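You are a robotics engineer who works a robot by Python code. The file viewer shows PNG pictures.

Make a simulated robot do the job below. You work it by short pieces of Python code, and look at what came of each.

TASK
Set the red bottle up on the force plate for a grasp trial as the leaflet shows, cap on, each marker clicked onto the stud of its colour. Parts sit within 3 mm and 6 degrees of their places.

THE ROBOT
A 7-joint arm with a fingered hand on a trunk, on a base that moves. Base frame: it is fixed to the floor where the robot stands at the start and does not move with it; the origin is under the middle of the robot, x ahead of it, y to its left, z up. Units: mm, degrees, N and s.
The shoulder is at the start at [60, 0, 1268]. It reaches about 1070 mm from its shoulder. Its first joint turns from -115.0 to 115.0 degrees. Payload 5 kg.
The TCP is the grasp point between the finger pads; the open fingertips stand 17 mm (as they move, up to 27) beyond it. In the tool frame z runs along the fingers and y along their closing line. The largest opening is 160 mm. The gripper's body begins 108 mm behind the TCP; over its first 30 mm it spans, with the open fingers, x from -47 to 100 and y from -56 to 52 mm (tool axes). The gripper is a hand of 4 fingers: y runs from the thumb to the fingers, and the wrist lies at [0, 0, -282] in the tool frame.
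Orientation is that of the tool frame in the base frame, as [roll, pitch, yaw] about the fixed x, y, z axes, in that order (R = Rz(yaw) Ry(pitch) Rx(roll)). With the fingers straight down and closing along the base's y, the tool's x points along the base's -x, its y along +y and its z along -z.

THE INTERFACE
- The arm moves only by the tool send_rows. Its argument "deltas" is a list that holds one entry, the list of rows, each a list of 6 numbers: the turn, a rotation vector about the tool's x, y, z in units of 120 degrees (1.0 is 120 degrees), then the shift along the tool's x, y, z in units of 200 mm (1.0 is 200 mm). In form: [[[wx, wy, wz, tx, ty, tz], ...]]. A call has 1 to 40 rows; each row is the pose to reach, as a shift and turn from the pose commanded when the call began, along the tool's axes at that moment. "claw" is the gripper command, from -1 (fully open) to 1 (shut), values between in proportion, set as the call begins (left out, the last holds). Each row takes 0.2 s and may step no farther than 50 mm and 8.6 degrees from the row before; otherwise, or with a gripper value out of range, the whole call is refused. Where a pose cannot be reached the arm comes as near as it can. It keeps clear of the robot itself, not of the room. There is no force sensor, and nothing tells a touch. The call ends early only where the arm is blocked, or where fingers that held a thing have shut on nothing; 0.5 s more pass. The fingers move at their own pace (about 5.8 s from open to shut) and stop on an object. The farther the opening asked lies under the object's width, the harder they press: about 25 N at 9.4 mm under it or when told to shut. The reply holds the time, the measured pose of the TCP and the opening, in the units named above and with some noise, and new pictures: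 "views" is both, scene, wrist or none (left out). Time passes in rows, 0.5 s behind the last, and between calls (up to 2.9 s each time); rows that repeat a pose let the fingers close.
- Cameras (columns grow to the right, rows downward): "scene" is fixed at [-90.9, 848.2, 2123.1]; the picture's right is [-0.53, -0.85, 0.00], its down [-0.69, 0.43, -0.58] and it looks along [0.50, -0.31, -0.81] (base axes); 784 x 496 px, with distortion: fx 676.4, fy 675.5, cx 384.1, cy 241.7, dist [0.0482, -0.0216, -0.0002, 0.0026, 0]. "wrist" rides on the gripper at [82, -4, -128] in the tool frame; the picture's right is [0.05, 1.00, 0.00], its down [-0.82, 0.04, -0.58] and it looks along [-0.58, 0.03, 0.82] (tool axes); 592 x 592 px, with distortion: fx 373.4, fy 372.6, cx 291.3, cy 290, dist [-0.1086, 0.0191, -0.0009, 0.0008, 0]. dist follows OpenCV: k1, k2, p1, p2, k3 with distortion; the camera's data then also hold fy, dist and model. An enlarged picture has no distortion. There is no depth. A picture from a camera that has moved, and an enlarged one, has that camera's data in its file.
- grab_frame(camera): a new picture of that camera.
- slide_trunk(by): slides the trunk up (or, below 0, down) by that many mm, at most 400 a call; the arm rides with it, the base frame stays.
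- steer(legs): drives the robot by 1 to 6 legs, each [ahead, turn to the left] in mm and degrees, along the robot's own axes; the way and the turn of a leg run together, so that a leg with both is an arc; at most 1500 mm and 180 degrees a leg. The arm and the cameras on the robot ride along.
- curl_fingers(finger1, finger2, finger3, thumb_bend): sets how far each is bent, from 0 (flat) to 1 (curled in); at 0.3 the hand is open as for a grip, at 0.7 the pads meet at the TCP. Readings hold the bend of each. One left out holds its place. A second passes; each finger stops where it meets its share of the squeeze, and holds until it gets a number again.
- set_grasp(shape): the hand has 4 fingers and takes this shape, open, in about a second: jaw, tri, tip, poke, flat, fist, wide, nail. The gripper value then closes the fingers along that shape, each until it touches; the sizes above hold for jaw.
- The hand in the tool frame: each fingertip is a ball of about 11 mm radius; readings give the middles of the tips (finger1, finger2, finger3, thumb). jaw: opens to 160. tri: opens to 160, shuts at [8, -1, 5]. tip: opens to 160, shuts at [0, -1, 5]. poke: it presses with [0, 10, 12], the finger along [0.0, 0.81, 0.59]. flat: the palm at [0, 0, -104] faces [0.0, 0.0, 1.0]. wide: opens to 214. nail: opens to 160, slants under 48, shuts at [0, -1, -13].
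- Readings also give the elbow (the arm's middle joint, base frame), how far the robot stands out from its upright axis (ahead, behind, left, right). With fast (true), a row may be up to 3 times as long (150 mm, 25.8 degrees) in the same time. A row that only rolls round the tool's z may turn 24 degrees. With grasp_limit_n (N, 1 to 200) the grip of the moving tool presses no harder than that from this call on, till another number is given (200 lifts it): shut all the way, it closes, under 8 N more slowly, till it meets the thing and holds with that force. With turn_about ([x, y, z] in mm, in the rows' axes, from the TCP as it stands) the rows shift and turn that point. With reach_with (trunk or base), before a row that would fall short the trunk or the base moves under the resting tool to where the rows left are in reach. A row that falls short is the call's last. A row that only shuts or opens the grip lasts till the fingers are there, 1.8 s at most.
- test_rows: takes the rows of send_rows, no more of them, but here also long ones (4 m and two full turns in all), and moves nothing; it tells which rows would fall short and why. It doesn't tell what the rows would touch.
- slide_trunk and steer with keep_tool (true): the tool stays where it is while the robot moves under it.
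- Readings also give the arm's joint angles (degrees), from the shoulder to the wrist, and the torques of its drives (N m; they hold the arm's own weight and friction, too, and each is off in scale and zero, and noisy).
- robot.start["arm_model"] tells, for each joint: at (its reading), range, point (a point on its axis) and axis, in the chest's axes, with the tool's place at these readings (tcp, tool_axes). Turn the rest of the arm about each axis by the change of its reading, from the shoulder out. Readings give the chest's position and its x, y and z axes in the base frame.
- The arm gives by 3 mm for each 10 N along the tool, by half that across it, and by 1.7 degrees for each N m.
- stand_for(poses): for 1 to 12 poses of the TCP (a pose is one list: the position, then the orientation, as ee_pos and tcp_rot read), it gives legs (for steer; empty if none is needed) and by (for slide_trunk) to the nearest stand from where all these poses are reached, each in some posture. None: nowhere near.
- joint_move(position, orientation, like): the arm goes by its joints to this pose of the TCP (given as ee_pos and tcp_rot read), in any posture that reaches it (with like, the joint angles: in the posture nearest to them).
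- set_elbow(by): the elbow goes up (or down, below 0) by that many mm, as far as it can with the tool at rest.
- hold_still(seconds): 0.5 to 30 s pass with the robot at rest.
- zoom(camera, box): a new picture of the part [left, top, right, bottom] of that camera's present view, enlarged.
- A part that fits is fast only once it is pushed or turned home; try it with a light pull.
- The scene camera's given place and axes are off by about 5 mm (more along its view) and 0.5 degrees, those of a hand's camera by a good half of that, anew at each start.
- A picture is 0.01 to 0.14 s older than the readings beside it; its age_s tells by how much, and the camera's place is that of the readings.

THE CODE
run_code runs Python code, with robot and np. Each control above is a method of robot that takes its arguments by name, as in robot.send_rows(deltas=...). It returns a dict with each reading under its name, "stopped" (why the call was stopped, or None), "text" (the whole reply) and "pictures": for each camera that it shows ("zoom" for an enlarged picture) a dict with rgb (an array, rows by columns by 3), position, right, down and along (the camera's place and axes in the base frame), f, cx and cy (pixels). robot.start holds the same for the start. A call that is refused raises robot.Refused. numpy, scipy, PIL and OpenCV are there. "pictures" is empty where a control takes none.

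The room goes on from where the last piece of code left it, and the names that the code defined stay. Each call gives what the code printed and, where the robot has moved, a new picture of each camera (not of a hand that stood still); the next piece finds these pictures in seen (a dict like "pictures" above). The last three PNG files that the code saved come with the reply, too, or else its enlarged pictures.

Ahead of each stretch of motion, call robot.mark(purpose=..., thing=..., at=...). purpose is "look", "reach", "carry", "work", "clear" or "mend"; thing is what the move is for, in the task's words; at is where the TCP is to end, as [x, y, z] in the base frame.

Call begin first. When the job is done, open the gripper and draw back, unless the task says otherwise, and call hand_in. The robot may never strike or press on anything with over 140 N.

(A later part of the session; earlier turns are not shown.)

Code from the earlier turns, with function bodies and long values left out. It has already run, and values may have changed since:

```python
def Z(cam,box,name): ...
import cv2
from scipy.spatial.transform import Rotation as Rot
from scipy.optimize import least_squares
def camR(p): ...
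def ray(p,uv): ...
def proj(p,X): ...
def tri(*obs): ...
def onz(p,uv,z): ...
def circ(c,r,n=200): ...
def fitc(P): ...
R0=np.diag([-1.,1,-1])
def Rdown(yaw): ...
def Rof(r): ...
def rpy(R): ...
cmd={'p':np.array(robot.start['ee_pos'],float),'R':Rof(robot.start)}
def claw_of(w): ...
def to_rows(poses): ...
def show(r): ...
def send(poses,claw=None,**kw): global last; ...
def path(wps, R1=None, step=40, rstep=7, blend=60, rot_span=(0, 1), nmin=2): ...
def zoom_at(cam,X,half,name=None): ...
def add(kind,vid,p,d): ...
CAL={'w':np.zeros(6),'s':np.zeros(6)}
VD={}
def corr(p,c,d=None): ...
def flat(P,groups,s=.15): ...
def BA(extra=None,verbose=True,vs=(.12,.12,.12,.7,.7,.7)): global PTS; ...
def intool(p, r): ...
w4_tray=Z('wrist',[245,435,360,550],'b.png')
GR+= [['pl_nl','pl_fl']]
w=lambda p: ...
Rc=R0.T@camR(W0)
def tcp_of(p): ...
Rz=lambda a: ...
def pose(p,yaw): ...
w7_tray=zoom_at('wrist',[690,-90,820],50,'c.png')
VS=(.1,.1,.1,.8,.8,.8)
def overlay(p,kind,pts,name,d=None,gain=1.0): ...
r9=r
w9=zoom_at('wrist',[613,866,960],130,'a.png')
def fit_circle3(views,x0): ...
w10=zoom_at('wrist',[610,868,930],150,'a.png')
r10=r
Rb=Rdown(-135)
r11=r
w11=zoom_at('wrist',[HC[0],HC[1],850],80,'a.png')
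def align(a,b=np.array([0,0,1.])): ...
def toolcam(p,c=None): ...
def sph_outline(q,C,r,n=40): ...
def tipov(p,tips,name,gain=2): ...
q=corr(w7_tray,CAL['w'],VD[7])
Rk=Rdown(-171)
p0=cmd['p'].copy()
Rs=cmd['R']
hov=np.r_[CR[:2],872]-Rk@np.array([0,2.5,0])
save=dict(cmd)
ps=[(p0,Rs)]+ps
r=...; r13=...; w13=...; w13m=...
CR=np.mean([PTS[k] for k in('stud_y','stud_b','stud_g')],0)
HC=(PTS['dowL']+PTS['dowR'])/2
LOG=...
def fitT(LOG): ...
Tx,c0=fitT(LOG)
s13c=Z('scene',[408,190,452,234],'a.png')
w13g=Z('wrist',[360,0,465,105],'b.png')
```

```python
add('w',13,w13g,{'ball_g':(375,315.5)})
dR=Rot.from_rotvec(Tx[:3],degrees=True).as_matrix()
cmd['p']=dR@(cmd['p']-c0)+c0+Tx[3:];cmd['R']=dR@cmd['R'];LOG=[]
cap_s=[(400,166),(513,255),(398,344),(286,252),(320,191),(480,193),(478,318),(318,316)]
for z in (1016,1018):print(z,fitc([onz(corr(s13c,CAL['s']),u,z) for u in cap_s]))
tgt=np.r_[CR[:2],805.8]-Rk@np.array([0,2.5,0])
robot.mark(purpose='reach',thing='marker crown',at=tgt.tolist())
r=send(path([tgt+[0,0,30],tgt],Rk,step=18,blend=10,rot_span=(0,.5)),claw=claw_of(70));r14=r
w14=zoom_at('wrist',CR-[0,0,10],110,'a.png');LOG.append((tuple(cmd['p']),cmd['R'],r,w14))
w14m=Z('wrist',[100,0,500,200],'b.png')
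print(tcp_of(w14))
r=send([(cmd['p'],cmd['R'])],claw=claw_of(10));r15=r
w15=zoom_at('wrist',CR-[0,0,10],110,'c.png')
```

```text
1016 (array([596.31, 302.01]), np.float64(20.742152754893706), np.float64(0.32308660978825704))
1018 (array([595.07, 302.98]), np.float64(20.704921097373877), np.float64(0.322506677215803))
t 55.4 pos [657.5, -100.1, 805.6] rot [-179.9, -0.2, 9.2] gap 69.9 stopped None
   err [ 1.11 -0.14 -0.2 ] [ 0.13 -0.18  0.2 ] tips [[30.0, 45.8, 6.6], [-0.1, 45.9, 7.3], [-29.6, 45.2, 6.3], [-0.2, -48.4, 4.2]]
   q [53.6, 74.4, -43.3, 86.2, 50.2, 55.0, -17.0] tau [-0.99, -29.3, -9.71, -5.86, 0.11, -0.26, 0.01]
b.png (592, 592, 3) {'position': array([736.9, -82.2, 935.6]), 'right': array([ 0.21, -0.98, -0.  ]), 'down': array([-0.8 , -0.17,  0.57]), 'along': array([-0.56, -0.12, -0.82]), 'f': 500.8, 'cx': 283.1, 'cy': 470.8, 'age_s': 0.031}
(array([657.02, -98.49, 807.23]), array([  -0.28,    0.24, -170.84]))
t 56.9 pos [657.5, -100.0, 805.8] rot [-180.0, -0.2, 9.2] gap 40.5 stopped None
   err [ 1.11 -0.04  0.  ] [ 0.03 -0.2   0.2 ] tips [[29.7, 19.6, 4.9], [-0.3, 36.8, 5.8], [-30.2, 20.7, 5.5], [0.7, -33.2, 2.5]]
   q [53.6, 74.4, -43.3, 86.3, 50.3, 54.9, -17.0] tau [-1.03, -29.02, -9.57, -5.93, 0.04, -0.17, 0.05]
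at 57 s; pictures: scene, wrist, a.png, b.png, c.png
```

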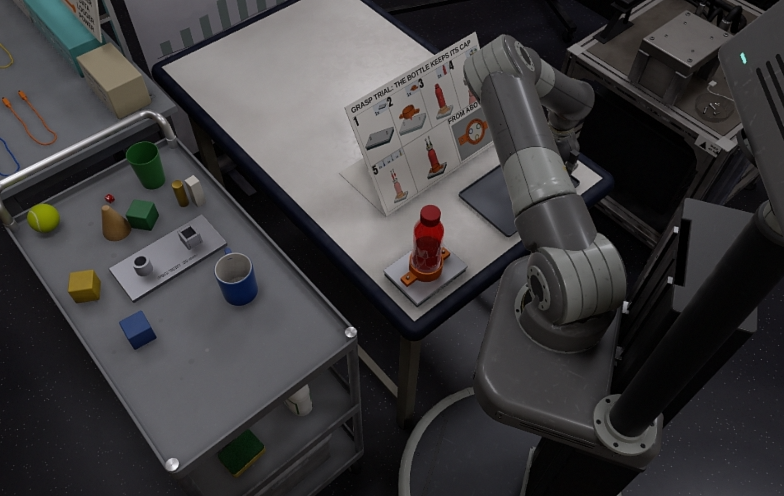

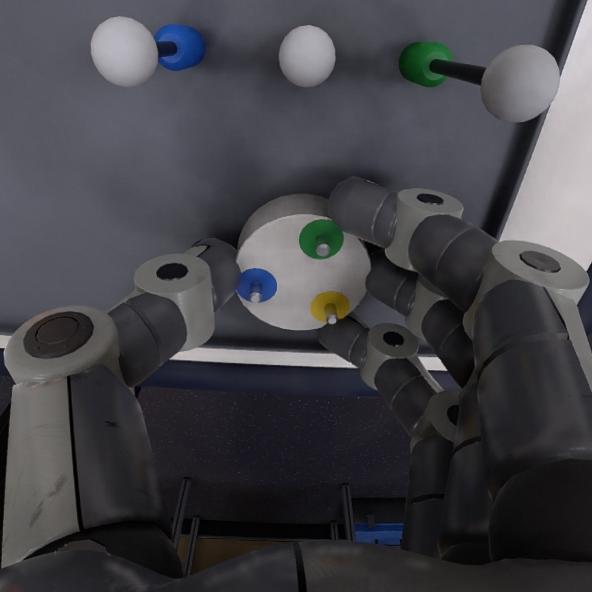

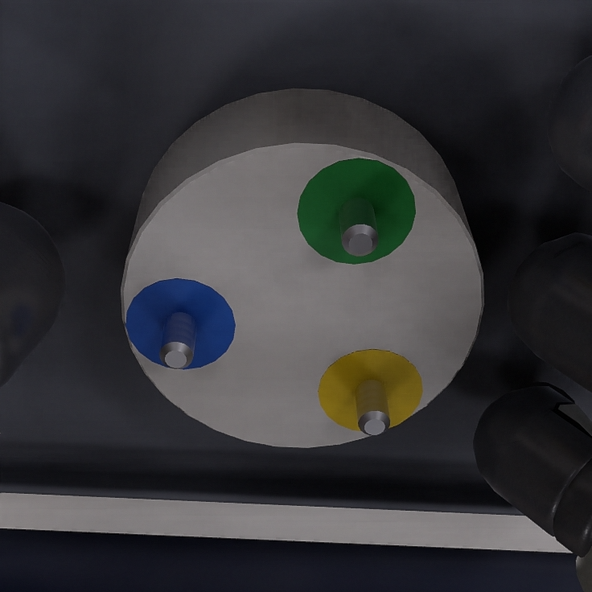

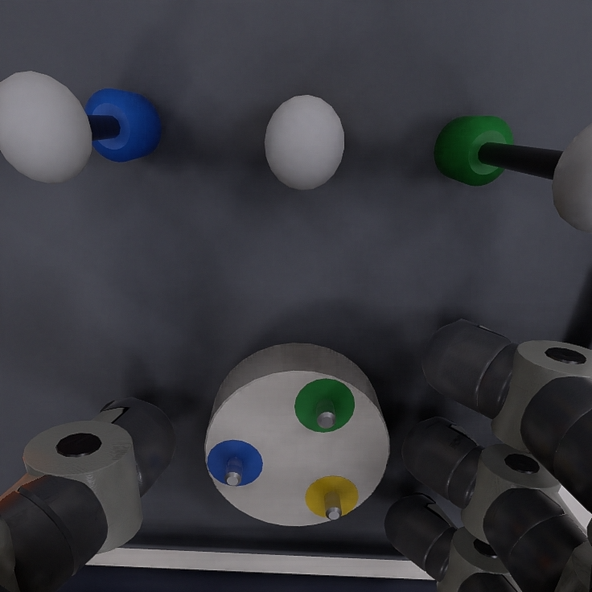

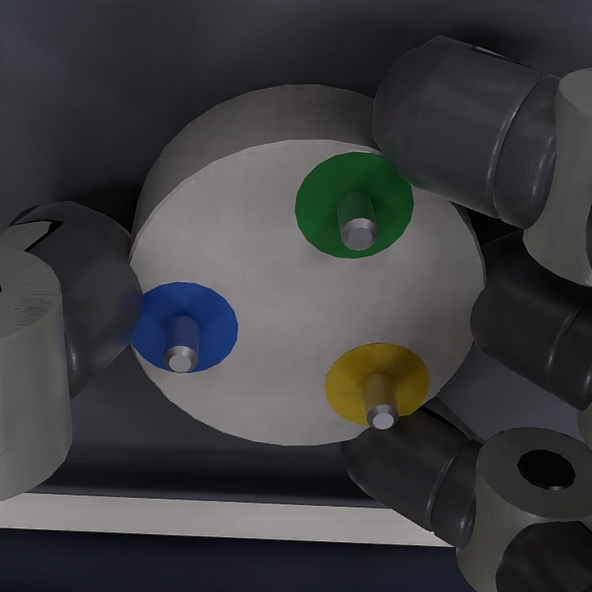

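```python
add('w',14,w14,{'stud_b':(175.5,359.5),'stud_y':(374.5,427),'stud_g':(360,244),'disc_b':(180.5,325),'disc_y':(370.5,391),'disc_g':(356.5,212.5)})
add('w',14,w14m,{'ball_y':(304.5,144)})
CM={}
for k,a in (('y',0),('b',-120),('g',120)):
    v=19.0*np.array([np.cos(np.radians(a)),np.sin(np.radians(a)),0]);CM['disc_'+k]=v;CM['stud_'+k]=v+[0,0,8.7]
print([np.linalg.norm(PTS[k]-CR) for k in('stud_y','stud_b','stud_g')])
def crown_pose(q,pts,R_init,p_init,circles=()):
    def f(x):
        R=Rot.from_rotvec(x[:3]).as_matrix()@R_init;p=x[3:];o=[]
        for k,u in pts.items():o+=list(proj(q,R@CM[k]+p)-u)
        for zc,rad,us in circles:
            C=proj(q,circ((0,0,zc),rad,3000)@R.T+p)
            c=proj(q,R@np.array([0,0,zc])+p)
            for u in us:
                i=np.argmin(np.linalg.norm(C-u,axis=1));t=C[(i+2)%2999]-C[i-2];n=np.array([t[1],-t[0]])/np.linalg.norm(t);o.append((C[i]-u)@n)
        return o
    s=least_squares(f,np.r_[0,0,0,p_init],diff_step=None);return Rot.from_rotvec(s.x[:3]).as_matrix()@R_init,s.x[3:],np.std(s.fun)
Rin,pin,e=crown_pose(toolcam(w15),{'stud_b':(180,364),'stud_y':(383.5,421),'stud_g':(360,238.5),'disc_g':(354,206.5),'disc_y':(377,385)},Rk.T@Rz(-131),[0,2,-2],[(-21.3,28,[(310,84),(230,102),(165,160),(365,95)])])
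print(pin,e,Rot.from_matrix(Rk@Rin).as_euler('xyz',degrees=True))
Rgoal=Rz(189.1);Rt=Rgoal@Rin.T
CAPC=np.array([595.2,302.8,1017.6])
tgt=CAPC+[0,0,21.3+32]-Rt@pin
print(tgt,Rot.from_matrix(Rt@R0.T).as_euler('xyz',degrees=True))
ps=path([cmd['p']+[0,0,120],[625,60,1100],tgt+[0,0,25],tgt],Rt,step=42,blend=60,rot_span=(0.2,0.9))
for p,R in ps:print(p)
print(len(ps),robot.test_rows(deltas=[to_rows(ps)])['text'])
```

```text
[np.float64(19.03033517651764), np.float64(18.97830737568009), np.float64(19.00066319567868)]
[-0.67  3.36 -1.11] 1.5040824815802392 [  -0.03   -0.13 -128.1 ]
[ 597.63  305.21 1069.8 ] [ -0.07   0.11 146.2 ]
[656.39 -99.96 821.63]
[656.39 -99.96 853.3 ]
[655.96 -97.77 892.77]
[653.69 -86.2  930.42]
[649.54 -65.06 963.49]
[644.36 -38.68 992.54]
[ 639.16  -12.13 1021.45]
[ 633.95   14.41 1050.35]
[ 628.66   43.26 1076.78]
[ 623.39   78.52 1093.6 ]
[ 618.6   117.34 1098.74]
[ 614.21  156.67 1097.95]
[ 609.82  196.   1097.12]
[ 605.43  235.34 1096.28]
[ 601.04  274.62 1094.43]
[ 597.75  304.14 1085.39]
[ 597.63  305.21 1069.8 ]
17 every row is in reach
fingertips at the last pose, as now bent (base frame): [[612.0, 272.0, 1065.0], [578.0, 274.0, 1064.0], [562.0, 304.0, 1065.0], [617.0, 333.0, 1067.0]]
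at 57 s; pictures: scene, wrist
```

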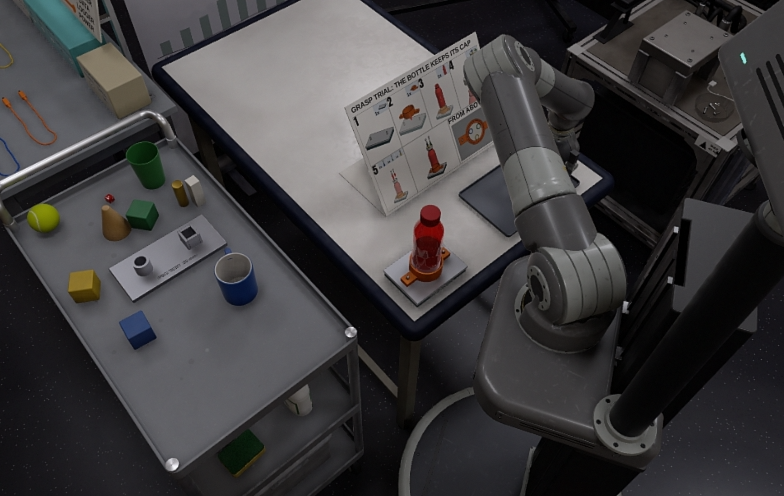

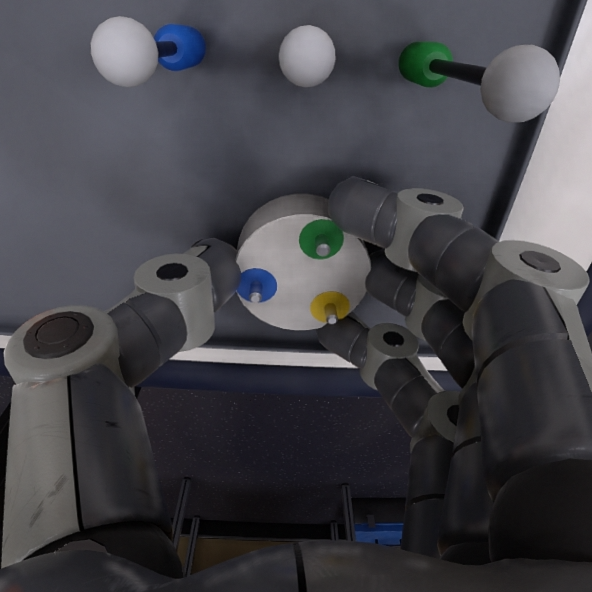

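```python
robot.mark(purpose='carry',thing='marker crown',at=(tgt-[0,0,49]).tolist())
r=send(ps);r16=r
w16=Z('wrist',[205,140,405,340],'a.png');LOG.append((tuple(cmd['p']),cmd['R'],r,w16))
w16p=zoom_at('wrist',[HC[0],HC[1],815],110,'b.png')
s16=zoom_at('scene',CAPC+[0,0,25],35,'c.png')
print(tcp_of(w16))
```

```text
t 60.8 pos [595.9, 304.6, 1069.8] rot [179.9, -0.2, -34.0] gap 40.0 stopped None
   err [-1.73 -0.61  0.  ] [-0.19  0.02 -0.2 ] tips [[29.7, 19.6, 4.9], [0.3, 36.8, 6.1], [-29.8, 20.7, 5.9], [0.7, -33.2, 2.5]]
   q [-30.7, 52.2, -88.6, 133.0, 39.9, 75.7, 47.4] tau [-0.44, -14.08, -9.84, -7.32, -0.05, -0.17, 0.03]
a.png (592, 592, 3) {'position': array([ 666.4,  264.4, 1199.3]), 'right': array([-0.52, -0.86,  0.  ]), 'down': array([-0.7 ,  0.42,  0.57]), 'along': array([-0.49,  0.29, -0.82]), 'f': 1077.6, 'cx': 255.1, 'cy': 445.4, 'age_s': 0.031}
(array([ 596.97,  306.84, 1070.84]), array([ -0.12,   0.32, 145.94]))
at 61 s; pictures: scene, wrist, a.png, b.png, c.png
```

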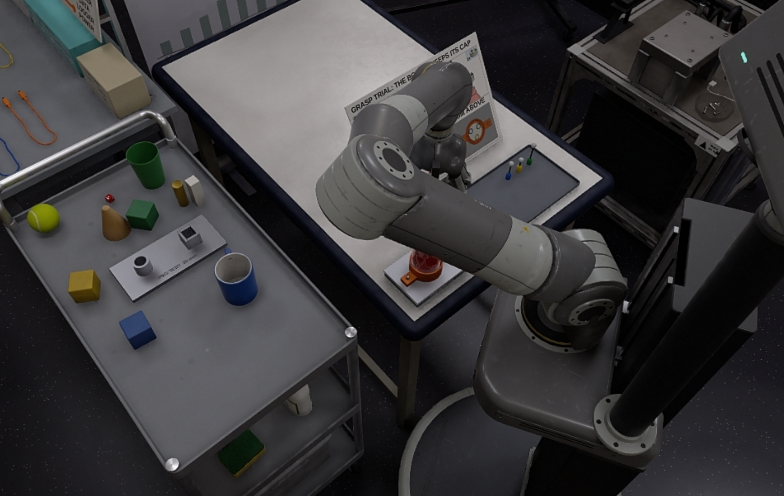

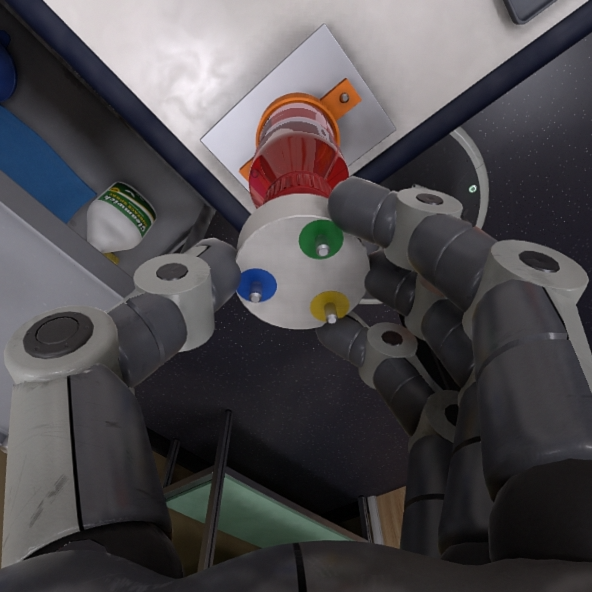

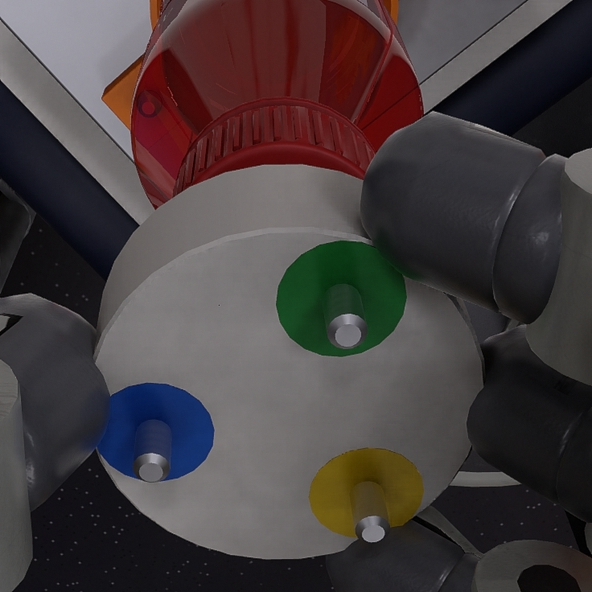

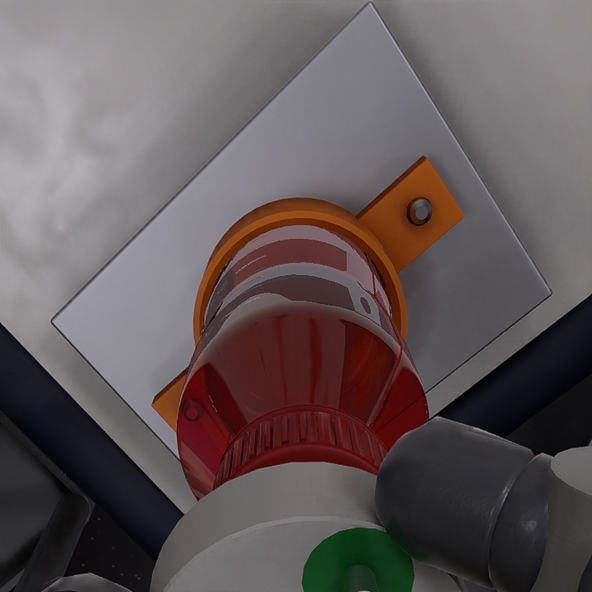

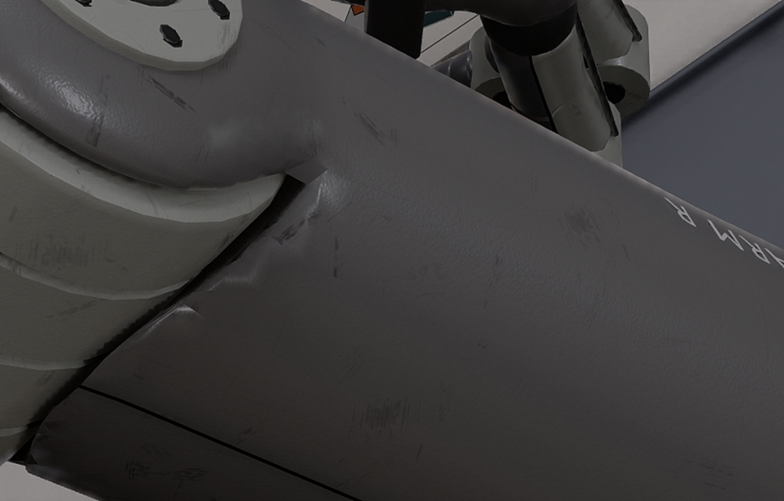

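```python
print(r['elbow'])
add('w',16,w16p,{'pl_fr':(371,1),'pl_fl':(51,321),'pl_nr':(552,293),'dowR':(420.5,213.5)})
BA(lambda P:flat(P,GR),verbose=['dow','ball'],vs=VS)
w16c=Z('wrist',[248,135,348,235],'a.png')
q=corr(w16,CAL['w'],VD[16])
Rw,pw,e=crown_pose(q,{'stud_b':(151,473),'stud_y':(373.5,533.5),'stud_g':(348,335),'disc_g':(341.5,299.5),'disc_y':(366,494)},Rz(189),[595,303,1071],[(-21.3,28,[(295,164),(215,176),(150,218),(110,275),(350,175)]),(0,28,[(265,559),(170,534),(484,385)])])
print(pw,e,Rot.from_matrix(Rw).as_euler('xyz',degrees=True))
for z in (1016,1018):print(z,fitc([onz(corr(s13c,CAL['s']),u,z) for u in cap_s]))
overlay(w16c,'w',list(circ((595.2,302.8,1017.6),20.8,70))+list(circ((595.2,302.8,997),20.8,70)),'b.png',VD[16],1.3)
```

```text
[359.7, 583.5, 1504.0]
wrist [-0.18  0.   -0.24 -1.81 -1.66  0.  ] +- [0.05 0.07 0.08 0.44 1.6  2.23]
scene [-0.2   0.2  -0.46  2.16 -2.75 -6.09] +- [0.09 0.09 0.07 2.53 2.73 3.1 ]
rms 0.7314325878404732 [('tabn1', 'w', 1, 3.0), ('dowL', 'w', 9, 2.6)]
view 0 [-0.06  0.06 -0.09 -0.14 -0.04 -0.06]
view 1 [ 0.01 -0.02 -0.01 -0.98 -1.    0.42]
view 2 [ 0.01 -0.12 -0.03  1.09 -0.07  0.7 ]
view 4 [ 0.07 -0.04 -0.06  1.02  0.06  0.34]
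view 5 [-0.01 -0.04 -0.04 -0.36  1.05 -0.29]
view 7 [-0.01 -0.01  0.03  0.26  0.05 -0.49]
view 8 [ 0.01  0.01  0.12  0.61 -0.25 -0.26]
view 9 [ 0.02  0.07  0.05 -0.46 -0.13 -0.07]
view 11 [0.02 0.01 0.03 0.06 0.31 0.21]
view 13 [ 0.03  0.02 -0.01 -0.78  0.82 -0.  ]
view 14 [-0.02 -0.   -0.03  0.15 -0.39 -1.06]
view 16 [-0.01  0.06  0.07 -0.33 -0.25  0.37]
ball_g [ 741.2  -124.03  856.85] [0.49 0.47 2.77]
ball_y [734.96 -84.59 828.85] [0.46 0.44 2.77]
ball_b [728.66 -45.18 842.68] [0.43 0.42 2.76]
dowL [585.08 357.7  827.3 ] [0.44 0.43 2.78]
dowR [602.54 247.55 827.41] [0.4  0.46 2.78]
a.png (592, 592, 3) {'position': array([ 666.4,  264.4, 1199.3]), 'right': array([-0.52, -0.86,  0.  ]), 'down': array([-0.7 ,  0.42,  0.57]), 'along': array([-0.49,  0.29, -0.82]), 'f': 2141.3, 'cx': 257.1, 'cy': 908.7, 'age_s': 0.031}
[ 594.02  304.02 1072.27] 1.1138732172624093 [  -0.6     2.11 -171.48]
1016 (array([596.72, 301.99]), np.float64(20.738231789993943), np.float64(0.3210001128870983))
1018 (array([595.49, 302.96]), np.float64(20.700988036421784), np.float64(0.3204236293555859))
at 61 s; pictures: a.png, b.png
```

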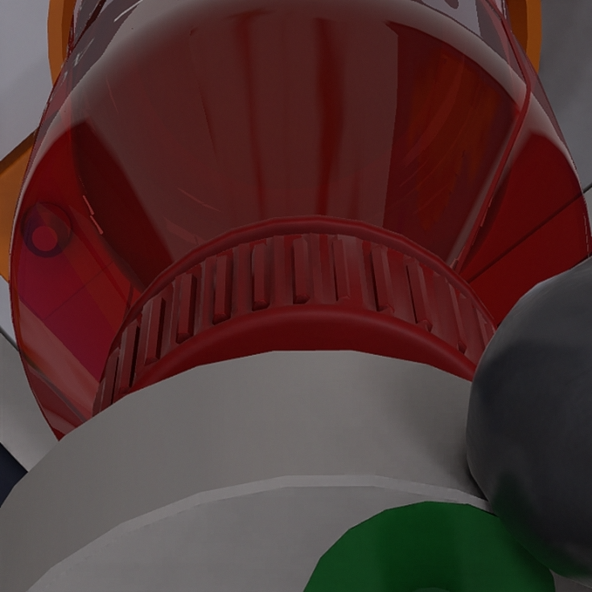

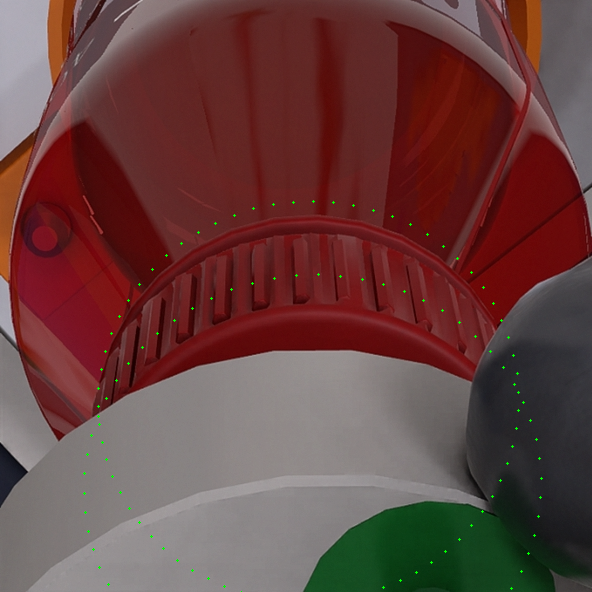

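```python
qc=corr(w16c,CAL['w'],VD[16])
cc,e=fit_circle3([(qc,[(315,303),(240,314),(180,343),(135,385),(390,315),(445,345)]),(corr(s13c,CAL['s']),cap_s)],[594,303,1019,20.8]);print(cc,e)
q14=corr(w14,CAL['w'],VD[14])
for h in (21,22,23):
    Rw_,pw_,e=crown_pose(q14,{'stud_b':(175.5,359.5),'stud_y':(374.5,427),'stud_g':(360,244),'disc_y':(370.5,391),'disc_g':(356.5,212.5)},Rz(-131),[656,-102,807],[(-h,28,[(302,89),(230,103),(160,160),(380,105),(440,160)]),(0,28,[(300,448),(121,290),(483,290)])])
    print(h,pw_,round(e,2),Rw_[:,2]*57.3)
    Rw,pw,e=crown_pose(q,{'stud_b':(151,473),'stud_y':(373.5,533.5),'stud_g':(348,335),'disc_g':(341.5,299.5),'disc_y':(366,494)},Rz(189),[595,303,1071],[(-h,28,[(295,164),(215,176),(150,218),(110,275),(350,175)]),(0,28,[(265,559),(170,534),(484,385)])])
    print('   now',pw,round(e,2),Rw[:,2]*57.3,Rot.from_matrix(Rw).as_euler('xyz',degrees=True)[2],'mouth',pw-h*Rw[:,2])
```

```text
[ 594.1   303.95 1020.15   20.64] 0.2703790210034605
21 [ 656.36 -102.13  807.11] 0.8 [-0.31 -0.39 57.3 ]
   now [ 594.14  303.97 1072.44] 1.14 [-2.09 -0.83 57.26] -171.48283976555027 mouth [ 594.9   304.27 1051.46]
22 [ 656.03 -102.23  806.71] 0.84 [ 0.04 -0.3  57.3 ]
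   now [ 593.74  304.15 1071.88] 1.13 [-1.8  -1.09 57.26] -171.4864251596429 mouth [ 594.43  304.57 1049.9 ]
23 [ 655.73 -102.32  806.32] 1.07 [ 0.4  -0.21 57.3 ]
   now [ 593.36  304.32 1071.35] 1.29 [-1.51 -1.36 57.26] -171.49374556031233 mouth [ 593.97  304.87 1048.36]
at 61 s; pictures: none, as the robot has not moved
```

```python
for a,b in [((180,364),(151,473)),((383.5,421),(373.5,533.5)),((360,238.5),(348,335))]:
    print((np.array(a)-[w15['cx'],w15['cy']])/w15['f']*w16['f']+[w16['cx'],w16['cy']],b)
w16d=Z('wrist',[228,186,378,336],'a.png')
Rw,pw,e=crown_pose(q,{'stud_b':(151,473),'stud_y':(373.5,533.5),'stud_g':(348,335),'disc_g':(341.5,299.5),'disc_y':(366,494)},Rz(189),[595,303,1071],[(-21.4,28,[(295,164),(215,176),(150,218),(110,275),(350,175)]),(-0.5,28,[(265,559),(170,534),(484,385)])])
print(pw,e,Rw[:,2]*57.3)
def crown_pts(R,p):
    P=list(circ((0,0,-0.5),28,60))+list(circ((0,0,-21.4),28,60))
    for k in 'ybg':P+=list(circ(CM['disc_'+k],8.5,24))+[CM['stud_'+k]]
    return [R@np.array(x)+p for x in P]
overlay(w16d,'w',crown_pts(Rw,pw),'b.png',VD[16])
overlay(w14,'w',crown_pts(Rz(-131.15),np.mean([PTS['disc_'+k] for k in 'ybg'],0)),'c.png',VD[14])
```

```text
[150.75 472.39] (151, 473)
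[374.04 534.93] (373.5, 533.5)
[348.26 334.69] (348, 335)
a.png (592, 592, 3) {'position': array([ 666.4,  264.4, 1199.3]), 'right': array([-0.52, -0.86,  0.  ]), 'down': array([-0.7 ,  0.42,  0.57]), 'along': array([-0.49,  0.29, -0.82]), 'f': 1453.5, 'cx': 249.7, 'cy': 411.0, 'age_s': 0.031}
[ 594.11  303.98 1072.53] 0.9734929297935713 [-1.77 -1.19 57.26]
at 61 s; pictures: a.png, b.png, c.png
```

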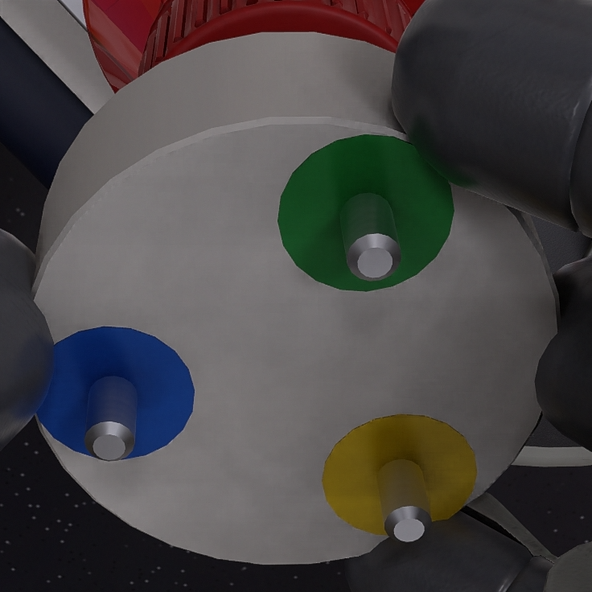

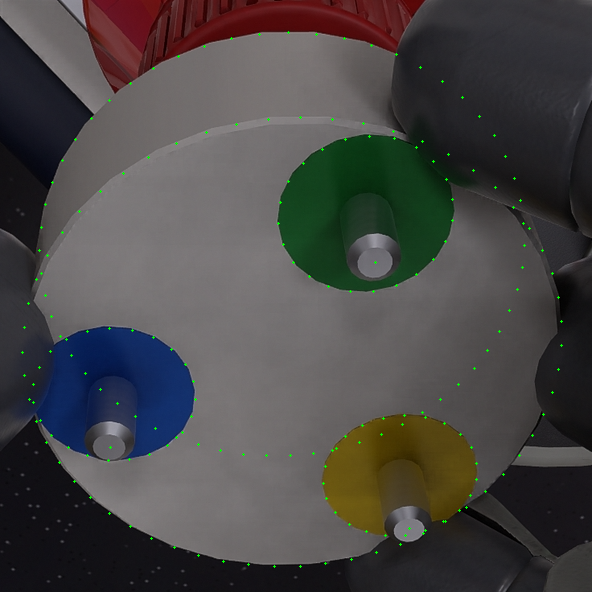

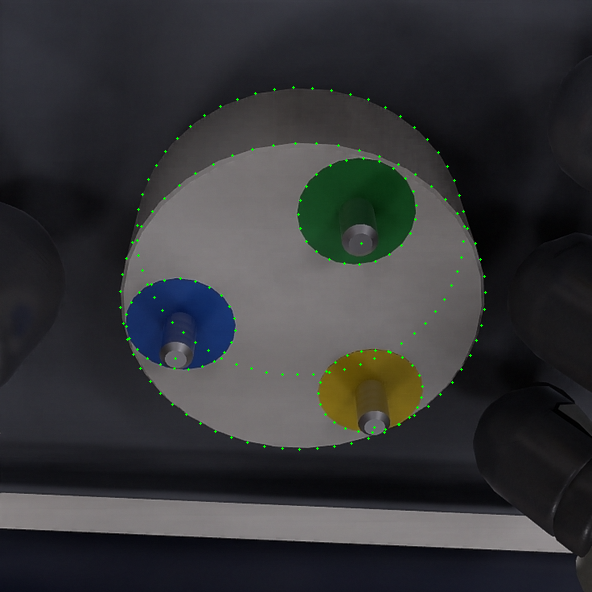

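```python
from scipy.ndimage import map_coordinates,gaussian_filter
def edge_fit(q,R,p,circles,iters=4,rng=6,fixR=False):
    im=[gaussian_filter(q['rgb'][:,:,c].astype(float),.8) for c in range(3)]
    for it in range(iters):
        M=[];U=[];N=[]
        for c,rad,sel,n in circles:
            P=circ(c,rad,n+1)[:-1];uv=proj(q,P@R.T+p);t=np.roll(uv,-1,0)-np.roll(uv,1,0)
            nn=np.c_[t[:,1],-t[:,0]];nn/=np.linalg.norm(nn,axis=1)[:,None];cu=uv.mean(0)
            for X,u,m in zip(P,uv,nn):
                if min(u)<8 or max(u)>583 or (sel and not sel(u,u-cu)):continue
                s=np.arange(-rng,rng+.01,.25);xy=u+s[:,None]*m
                v=np.array([map_coordinates(ch,[xy[:,1],xy[:,0]],order=1) for ch in im]);g=np.linalg.norm(v[:,4:]-v[:,:-4],axis=0)
                i=np.argmax(g)
                if g[i]<3:continue
                wgt=np.clip(g-0.7*g[i],0,None)*(np.abs(np.arange(len(g))-i)<8)
                M.append(X);U.append(u+(s[2:-2]@wgt/wgt.sum())*m);N.append(m)
        M,U,N=map(np.array,(M,U,N))
        def f(x):
            return np.r_[((proj(q,M@(Rot.from_rotvec(x[:3]/57.3).as_matrix()@R).T+p+x[3:])-U)*N).sum(1),x[:2]*(1e3 if fixR else 0)]
        s=least_squares(f,np.zeros(6),loss='cauchy',f_scale=.8);R=Rot.from_rotvec(s.x[:3]/57.3).as_matrix()@R;p=p+s.x[3:];rng=max(3,rng*.7)
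    return R,p,np.median(np.abs(s.fun)),len(M)
CC=[(CM['disc_'+k],8.45,None,60) for k in 'ybg']+[(CM['stud_'+k],1.55,None,24) for k in 'ybg']+[((0,0,-21.4),27.95,lambda u,d:d[1]<-0.5*abs(d[0]),120),((0,0,-.5),27.95,lambda u,d:d[1]>0,120)]
a=edge_fit(q14,Rz(-131.15),np.mean([PTS['disc_'+k] for k in 'ybg'],0),CC);print(a[1],a[0][:,2]*57.3,a[2:])
a=edge_fit(corr(w13,CAL['w'],VD[13]),Rz(-131.15),np.mean([PTS['disc_'+k] for k in 'ybg'],0),CC);print(a[1],a[0][:,2]*57.3,a[2:])
for pic in (w16,w16d):
    a=edge_fit(corr(pic,CAL['w'],VD[16]),Rw,pw,CC);print(a[1],a[0][:,2]*57.3,a[2:],Rot.from_matrix(a[0]).as_euler('xyz',degrees=True)[2],'mouth',a[1]-21.4*a[0][:,2])
```

```text
[ 656.6  -102.05  807.42] [-0.06 -0.04 57.3 ] (np.float64(0.44388809656995276), 352)
[ 656.49 -102.06  807.15] [-0.05 -0.1  57.3 ] (np.float64(0.33616639250720887), 352)
[ 594.39  303.89 1072.81] [-1.98 -0.87 57.26] (np.float64(0.4585322453485391), 318) -171.5391645448324 mouth [ 595.13  304.22 1051.42]
[ 594.37  303.89 1072.82] [-2.01 -0.89 57.26] (np.float64(0.6504650513984744), 312) -171.53548816819895 mouth [ 595.13  304.23 1051.44]
at 61 s; pictures: none, as the robot has not moved
```

```python
Rw,pw=a[0],a[1];mouth=pw-21.4*Rw[:,2]
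dR=Rz(189.1)@Rw.T
p1=np.array([594.1,303.95,1026])+dR@(cmd['p']-mouth);R1=dR@cmd['R']
p2=p1+[0,0,-25]
print(p1,p2)
robot.mark(purpose='work',thing='marker crown',at=p2.tolist())
r=send(path([p1+[0,0,6],p2],R1,step=6,blend=3,rot_span=(0,0.35)));r17=r
w17=Z('wrist',[228,186,378,336],'a.png')
w17p=zoom_at('wrist',[HC[0],HC[1],815],125,'b.png')
print(tcp_of(w17))
```

```text
[ 597.23  305.26 1044.24] [ 597.23  305.26 1019.24]
t 63.3 pos [598.0, 304.4, 1022.4] rot [178.4, 0.8, -33.0] gap 40.0 stopped None
   err [ 0.77 -0.86  3.16] [ 0.02 -0.32  0.19] tips [[29.7, 19.6, 4.9], [0.2, 36.8, 6.0], [-29.8, 20.7, 5.9], [0.7, -33.2, 2.5]]
   q [-26.1, 56.0, -80.6, 132.7, 46.5, 72.4, 45.5] tau [-0.05, -13.86, -7.52, -4.95, 0.3, -0.33, -0.04]
a.png (592, 592, 3) {'position': array([ 671.3,  265.4, 1148.5]), 'right': array([-0.5 , -0.86,  0.03]), 'down': array([-0.69,  0.42,  0.59]), 'along': array([-0.52,  0.28, -0.81]), 'f': 1453.5, 'cx': 249.7, 'cy': 411.0, 'age_s': 0.04}
(array([ 597.1 ,  305.15, 1021.86]), array([  1.47,  -0.84, 146.85]))
at 63 s; pictures: scene, wrist, a.png, b.png
```

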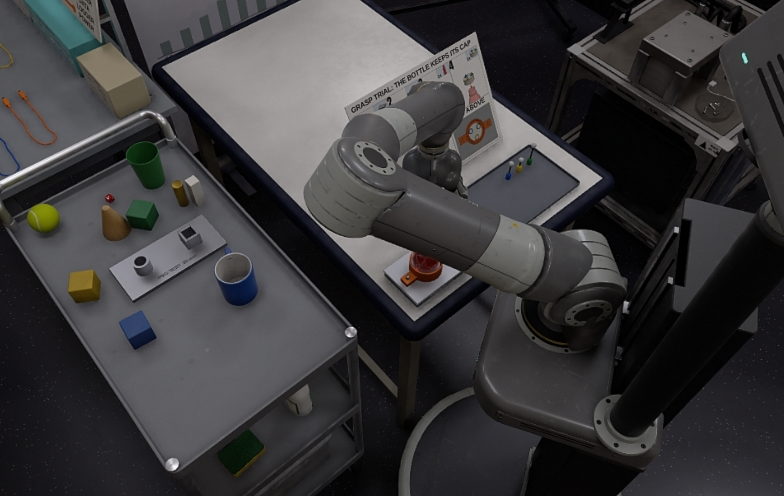

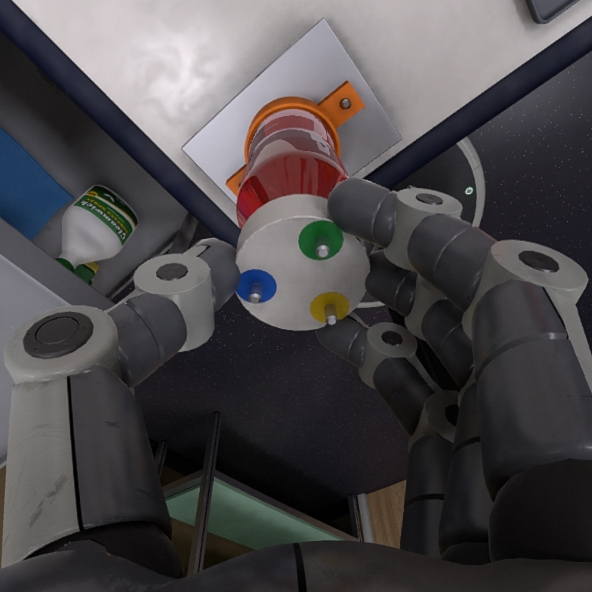

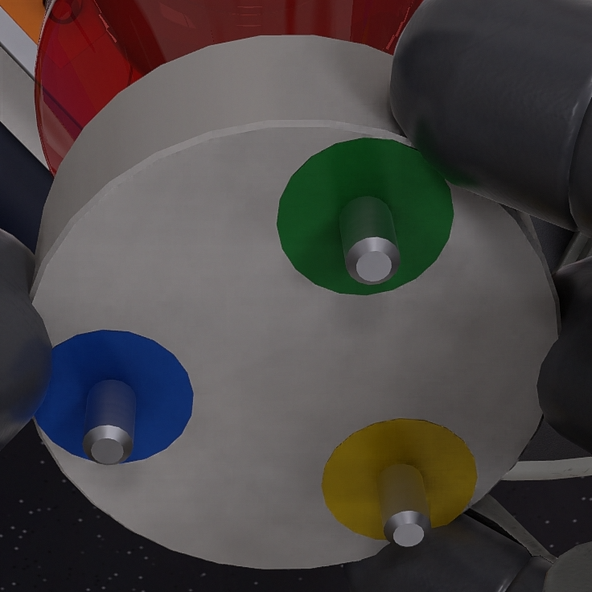

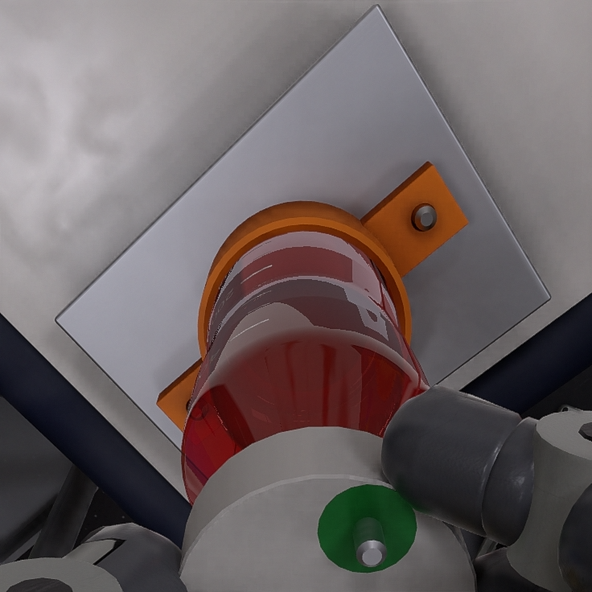

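```python
add('w',17,w17p,{'pl_fr':(377,4),'pl_fl':(54,319),'pl_nr':(551.5,297),'dowR':(426.5,219)})
p0=cmd['p'].copy();R=cmd['R']
robot.mark(purpose='work',thing='marker crown',at=(p0+[0,0,-5]).tolist())
box=[225,70,385,230]
wa=Z('wrist',box,'a.png')
r=send([(p0+[0,0,-2.5],R),(p0+[0,0,-5],R)])
wb=Z('wrist',box,'b.png');print(tcp_of(wb))
r=send([(p0+[0,0,-1],R),(p0+[0,0,3],R),(p0+[0,0,5.5],R)])
wc=Z('wrist',box,'c.png');print(tcp_of(wc))
```

```text
a.png (592, 592, 3) {'position': array([ 671.3,  265.4, 1148.5]), 'right': array([-0.5 , -0.86,  0.03]), 'down': array([-0.69,  0.42,  0.59]), 'along': array([-0.52,  0.28, -0.81]), 'f': 1300.1, 'cx': 246.3, 'cy': 801.8, 'age_s': 0.04}
t 64.1 pos [596.9, 304.3, 1021.2] rot [178.4, 0.6, -33.1] gap 40.1 stopped None
   err [-0.33 -0.96  6.96] [-0.09 -0.49  0.09] tips [[29.9, 19.0, 4.8], [0.2, 36.8, 6.0], [-30.3, 20.5, 4.4], [0.7, -33.2, 2.5]]
   q [-26.0, 56.2, -80.4, 132.6, 46.8, 72.2, 45.4] tau [-0.16, -12.81, -4.45, -3.0, 0.3, -0.41, 0.01]
b.png (592, 592, 3) {'position': array([ 672. ,  266. , 1147.5]), 'right': array([-0.5 , -0.87,  0.03]), 'down': array([-0.69,  0.42,  0.59]), 'along': array([-0.52,  0.27, -0.81]), 'f': 1300.1, 'cx': 246.3, 'cy': 801.8, 'age_s': 0.054}
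(array([ 597.9 ,  305.17, 1020.62]), array([  1.57,  -0.66, 146.99]))
t 65.0 pos [598.1, 304.4, 1026.2] rot [178.4, 0.9, -33.1] gap 40.1 stopped None
   err [ 0.87 -0.86  1.46] [ 0.07 -0.24  0.09] tips [[29.8, 20.3, 5.0], [-0.6, 37.6, 6.8], [-30.1, 21.5, 6.3], [0.7, -33.2, 2.5]]
   q [-26.4, 55.7, -81.0, 132.6, 45.9, 72.6, 45.8] tau [-0.64, -16.03, -10.28, -5.82, -0.14, -0.17, 0.03]
c.png (592, 592, 3) {'position': array([ 672.4,  265.5, 1150.5]), 'right': array([-0.5 , -0.87,  0.03]), 'down': array([-0.69,  0.42,  0.59]), 'along': array([-0.52,  0.28, -0.81]), 'f': 1300.1, 'cx': 246.3, 'cy': 801.8, 'age_s': 0.052}
(array([ 598.19,  305.43, 1023.92]), array([  1.35,  -0.89, 146.94]))
at 65 s; pictures: scene, wrist, a.png, b.png, c.png
```

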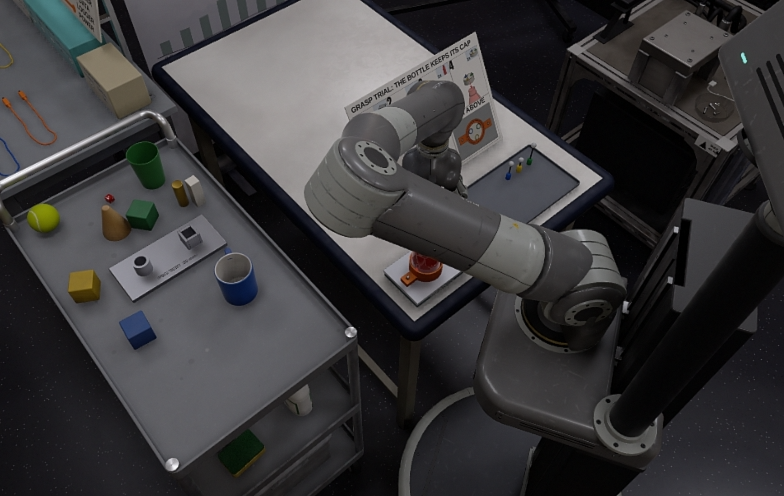

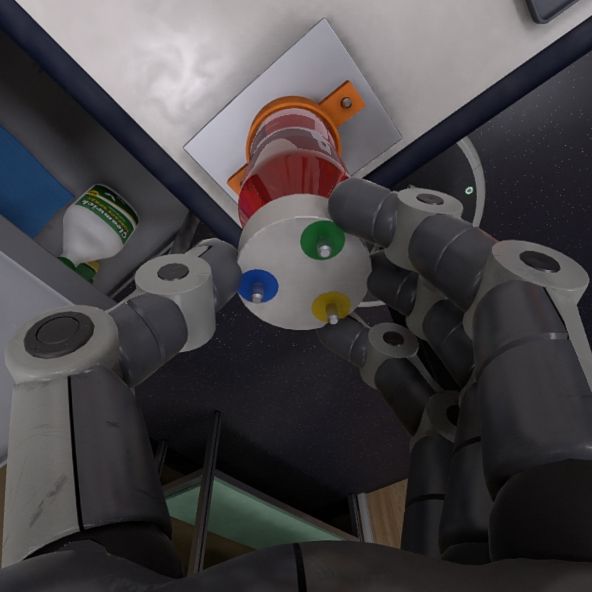

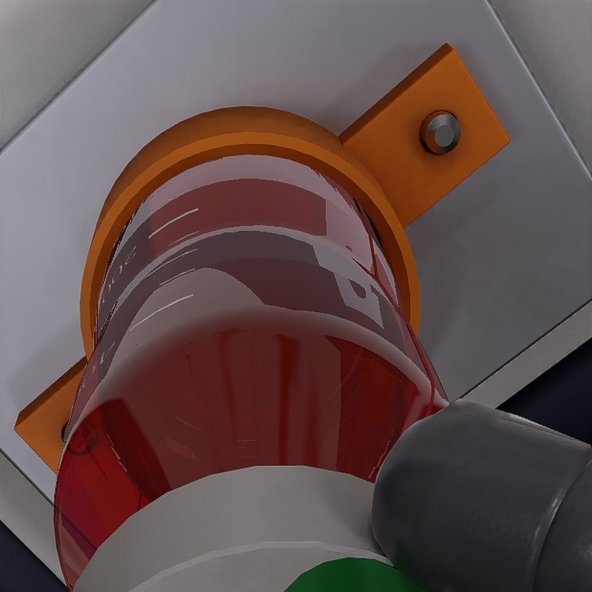

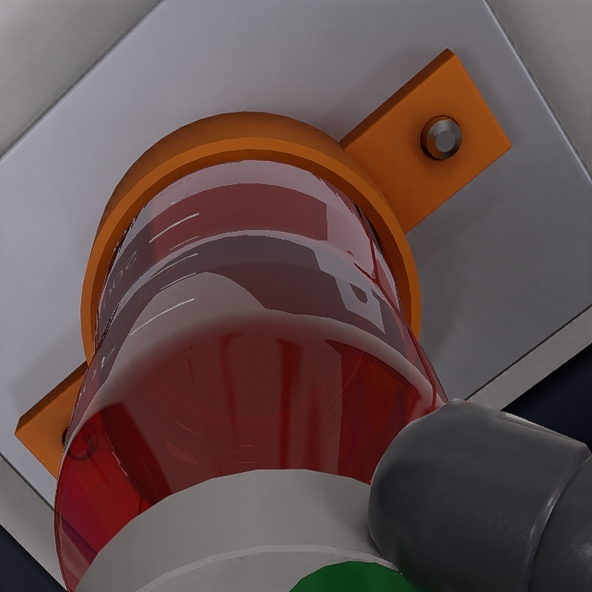

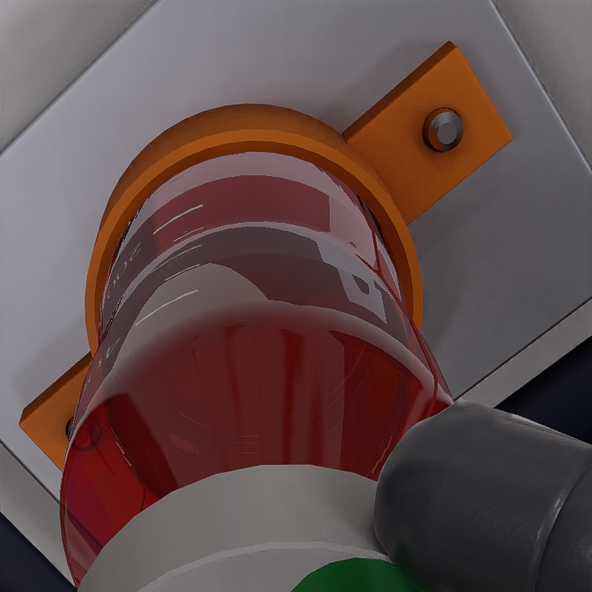

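```python
r18=r
w18=Z('wrist',[228,186,378,336],'a.png')
def track(pa,pb,u,h=14,s=14,ub=None):
    A=cv2.cvtColor(pa['rgb'],cv2.COLOR_RGB2GRAY).astype(np.float32);B=cv2.cvtColor(pb['rgb'],cv2.COLOR_RGB2GRAY).astype(np.float32)
    ub=u if ub is None else ub
    T=cv2.getRectSubPix(A,(2*h+1,2*h+1),tuple(map(float,u)));I=cv2.getRectSubPix(B,(2*(h+s)+1,2*(h+s)+1),tuple(map(float,ub)))
    m=cv2.matchTemplate(I,T,cv2.TM_CCOEFF_NORMED);j,i=np.unravel_index(np.argmax(m[1:-1,1:-1]),m[1:-1,1:-1].shape);i+=1;j+=1
    dx=.5*(m[j,i-1]-m[j,i+1])/(m[j,i-1]-2*m[j,i]+m[j,i+1]);dy=.5*(m[j-1,i]-m[j+1,i])/(m[j-1,i]-2*m[j,i]+m[j+1,i])
    return np.array(ub)+[i-s+dx,j-s+dy],float(m[j,i])
for n,u in dict(dowel=(442,134),tabR=(447,44),tabR2=(510,141),tabL=(16,428),m400=(190,296),m200=(196,210)).items():
    print(n,track(wa,wb,u,10)[0]-u,track(wa,wc,u,10)[0]-u)
w18p=zoom_at('wrist',[HC[0],HC[1],815],130,'b.png')
```

```text
a.png (592, 592, 3) {'position': array([ 672.4,  265.5, 1150.5]), 'right': array([-0.5 , -0.87,  0.03]), 'down': array([-0.69,  0.42,  0.59]), 'along': array([-0.52,  0.28, -0.81]), 'f': 1453.5, 'cx': 249.7, 'cy': 411.0, 'age_s': 0.052}
dowel [1.08 5.28] [ 2.95 -2.92]
tabR [1.26 5.3 ] [ 2.89 -2.31]
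tabR2 [1.31 5.32] [ 2.88 -2.95]
tabL [0.55 4.74] [ 4.61 -4.28]
m400 [1.25 4.09] [ 5.51 -5.09]
m200 [-0.1   4.91] [ 4.88 -3.99]
at 65 s; pictures: a.png, b.png
```

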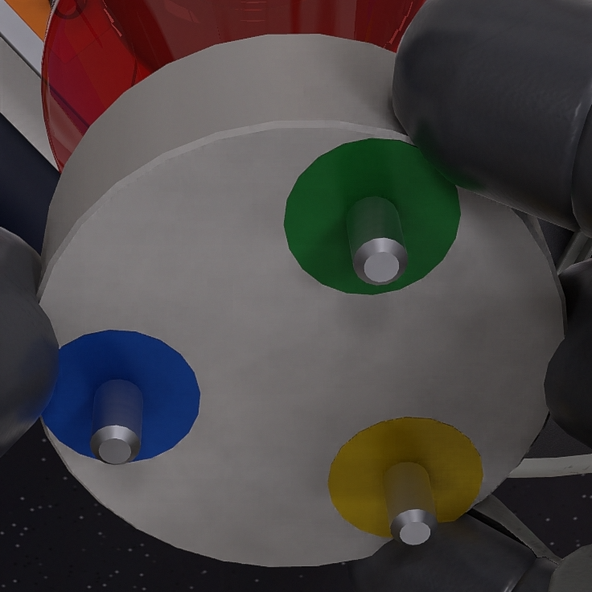

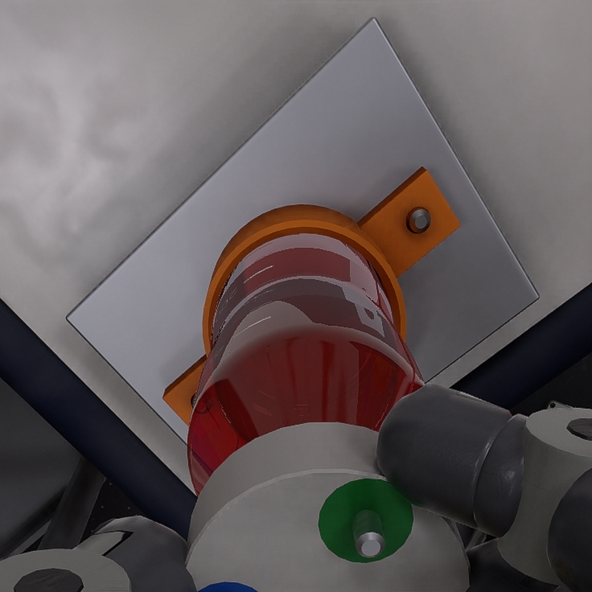

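```python
p0=cmd['p'].copy()
robot.mark(purpose='work',thing='marker crown',at=(p0+[0,0,4]).tolist())
r=send([(p0+[0,0,2],R),(p0+[0,0,4],R)])
wd=Z('wrist',box,'a.png');print(tcp_of(wd))
w19=Z('wrist',[228,186,378,336],'b.png')
for n,u in dict(dowel=(442,134),tabR=(447,44),tabR2=(510,141),tabL=(16,428),m400=(190,296),m200=(196,210)).items():
    print(n,track(wa,wc,u,10)[0]-u,track(wa,wd,u,10,20)[0]-u)
```

```text
t 65.7 pos [597.4, 304.2, 1028.0] rot [178.4, 0.9, -33.1] gap 40.1 stopped None
   err [ 0.17 -1.06 -0.74] [ 0.07 -0.24  0.09] tips [[29.8, 20.3, 5.0], [-0.6, 37.6, 6.8], [-30.1, 21.5, 6.3], [0.7, -33.2, 2.5]]
   q [-26.8, 55.4, -81.6, 132.6, 45.2, 72.8, 46.0] tau [-0.92, -16.13, -10.26, -6.03, -0.1, -0.16, 0.03]
a.png (592, 592, 3) {'position': array([ 672.4,  266.2, 1155.8]), 'right': array([-0.5 , -0.87,  0.03]), 'down': array([-0.69,  0.42,  0.59]), 'along': array([-0.52,  0.28, -0.81]), 'f': 1300.1, 'cx': 246.3, 'cy': 801.8, 'age_s': 0.049}
(array([ 598.02,  306.09, 1029.31]), array([  1.43,  -0.94, 146.91]))
b.png (592, 592, 3) {'position': array([ 672.4,  266.2, 1155.8]), 'right': array([-0.5 , -0.87,  0.03]), 'down': array([-0.69,  0.42,  0.59]), 'along': array([-0.52,  0.28, -0.81]), 'f': 1453.5, 'cx': 249.7, 'cy': 411.0, 'age_s': 0.049}
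dowel [ 2.95 -2.92] [ 0.   -6.65]
tabR [ 2.89 -2.31] [-0.1 -5.1]
tabR2 [ 2.88 -2.95] [-1.75 -5.94]
tabL [ 4.61 -4.28] [  5.8  -10.45]
m400 [ 5.51 -5.09] [  3.74 -12.13]
m200 [ 4.88 -3.99] [ 3.99 -9.01]
at 66 s; pictures: scene, wrist, a.png, b.png
```

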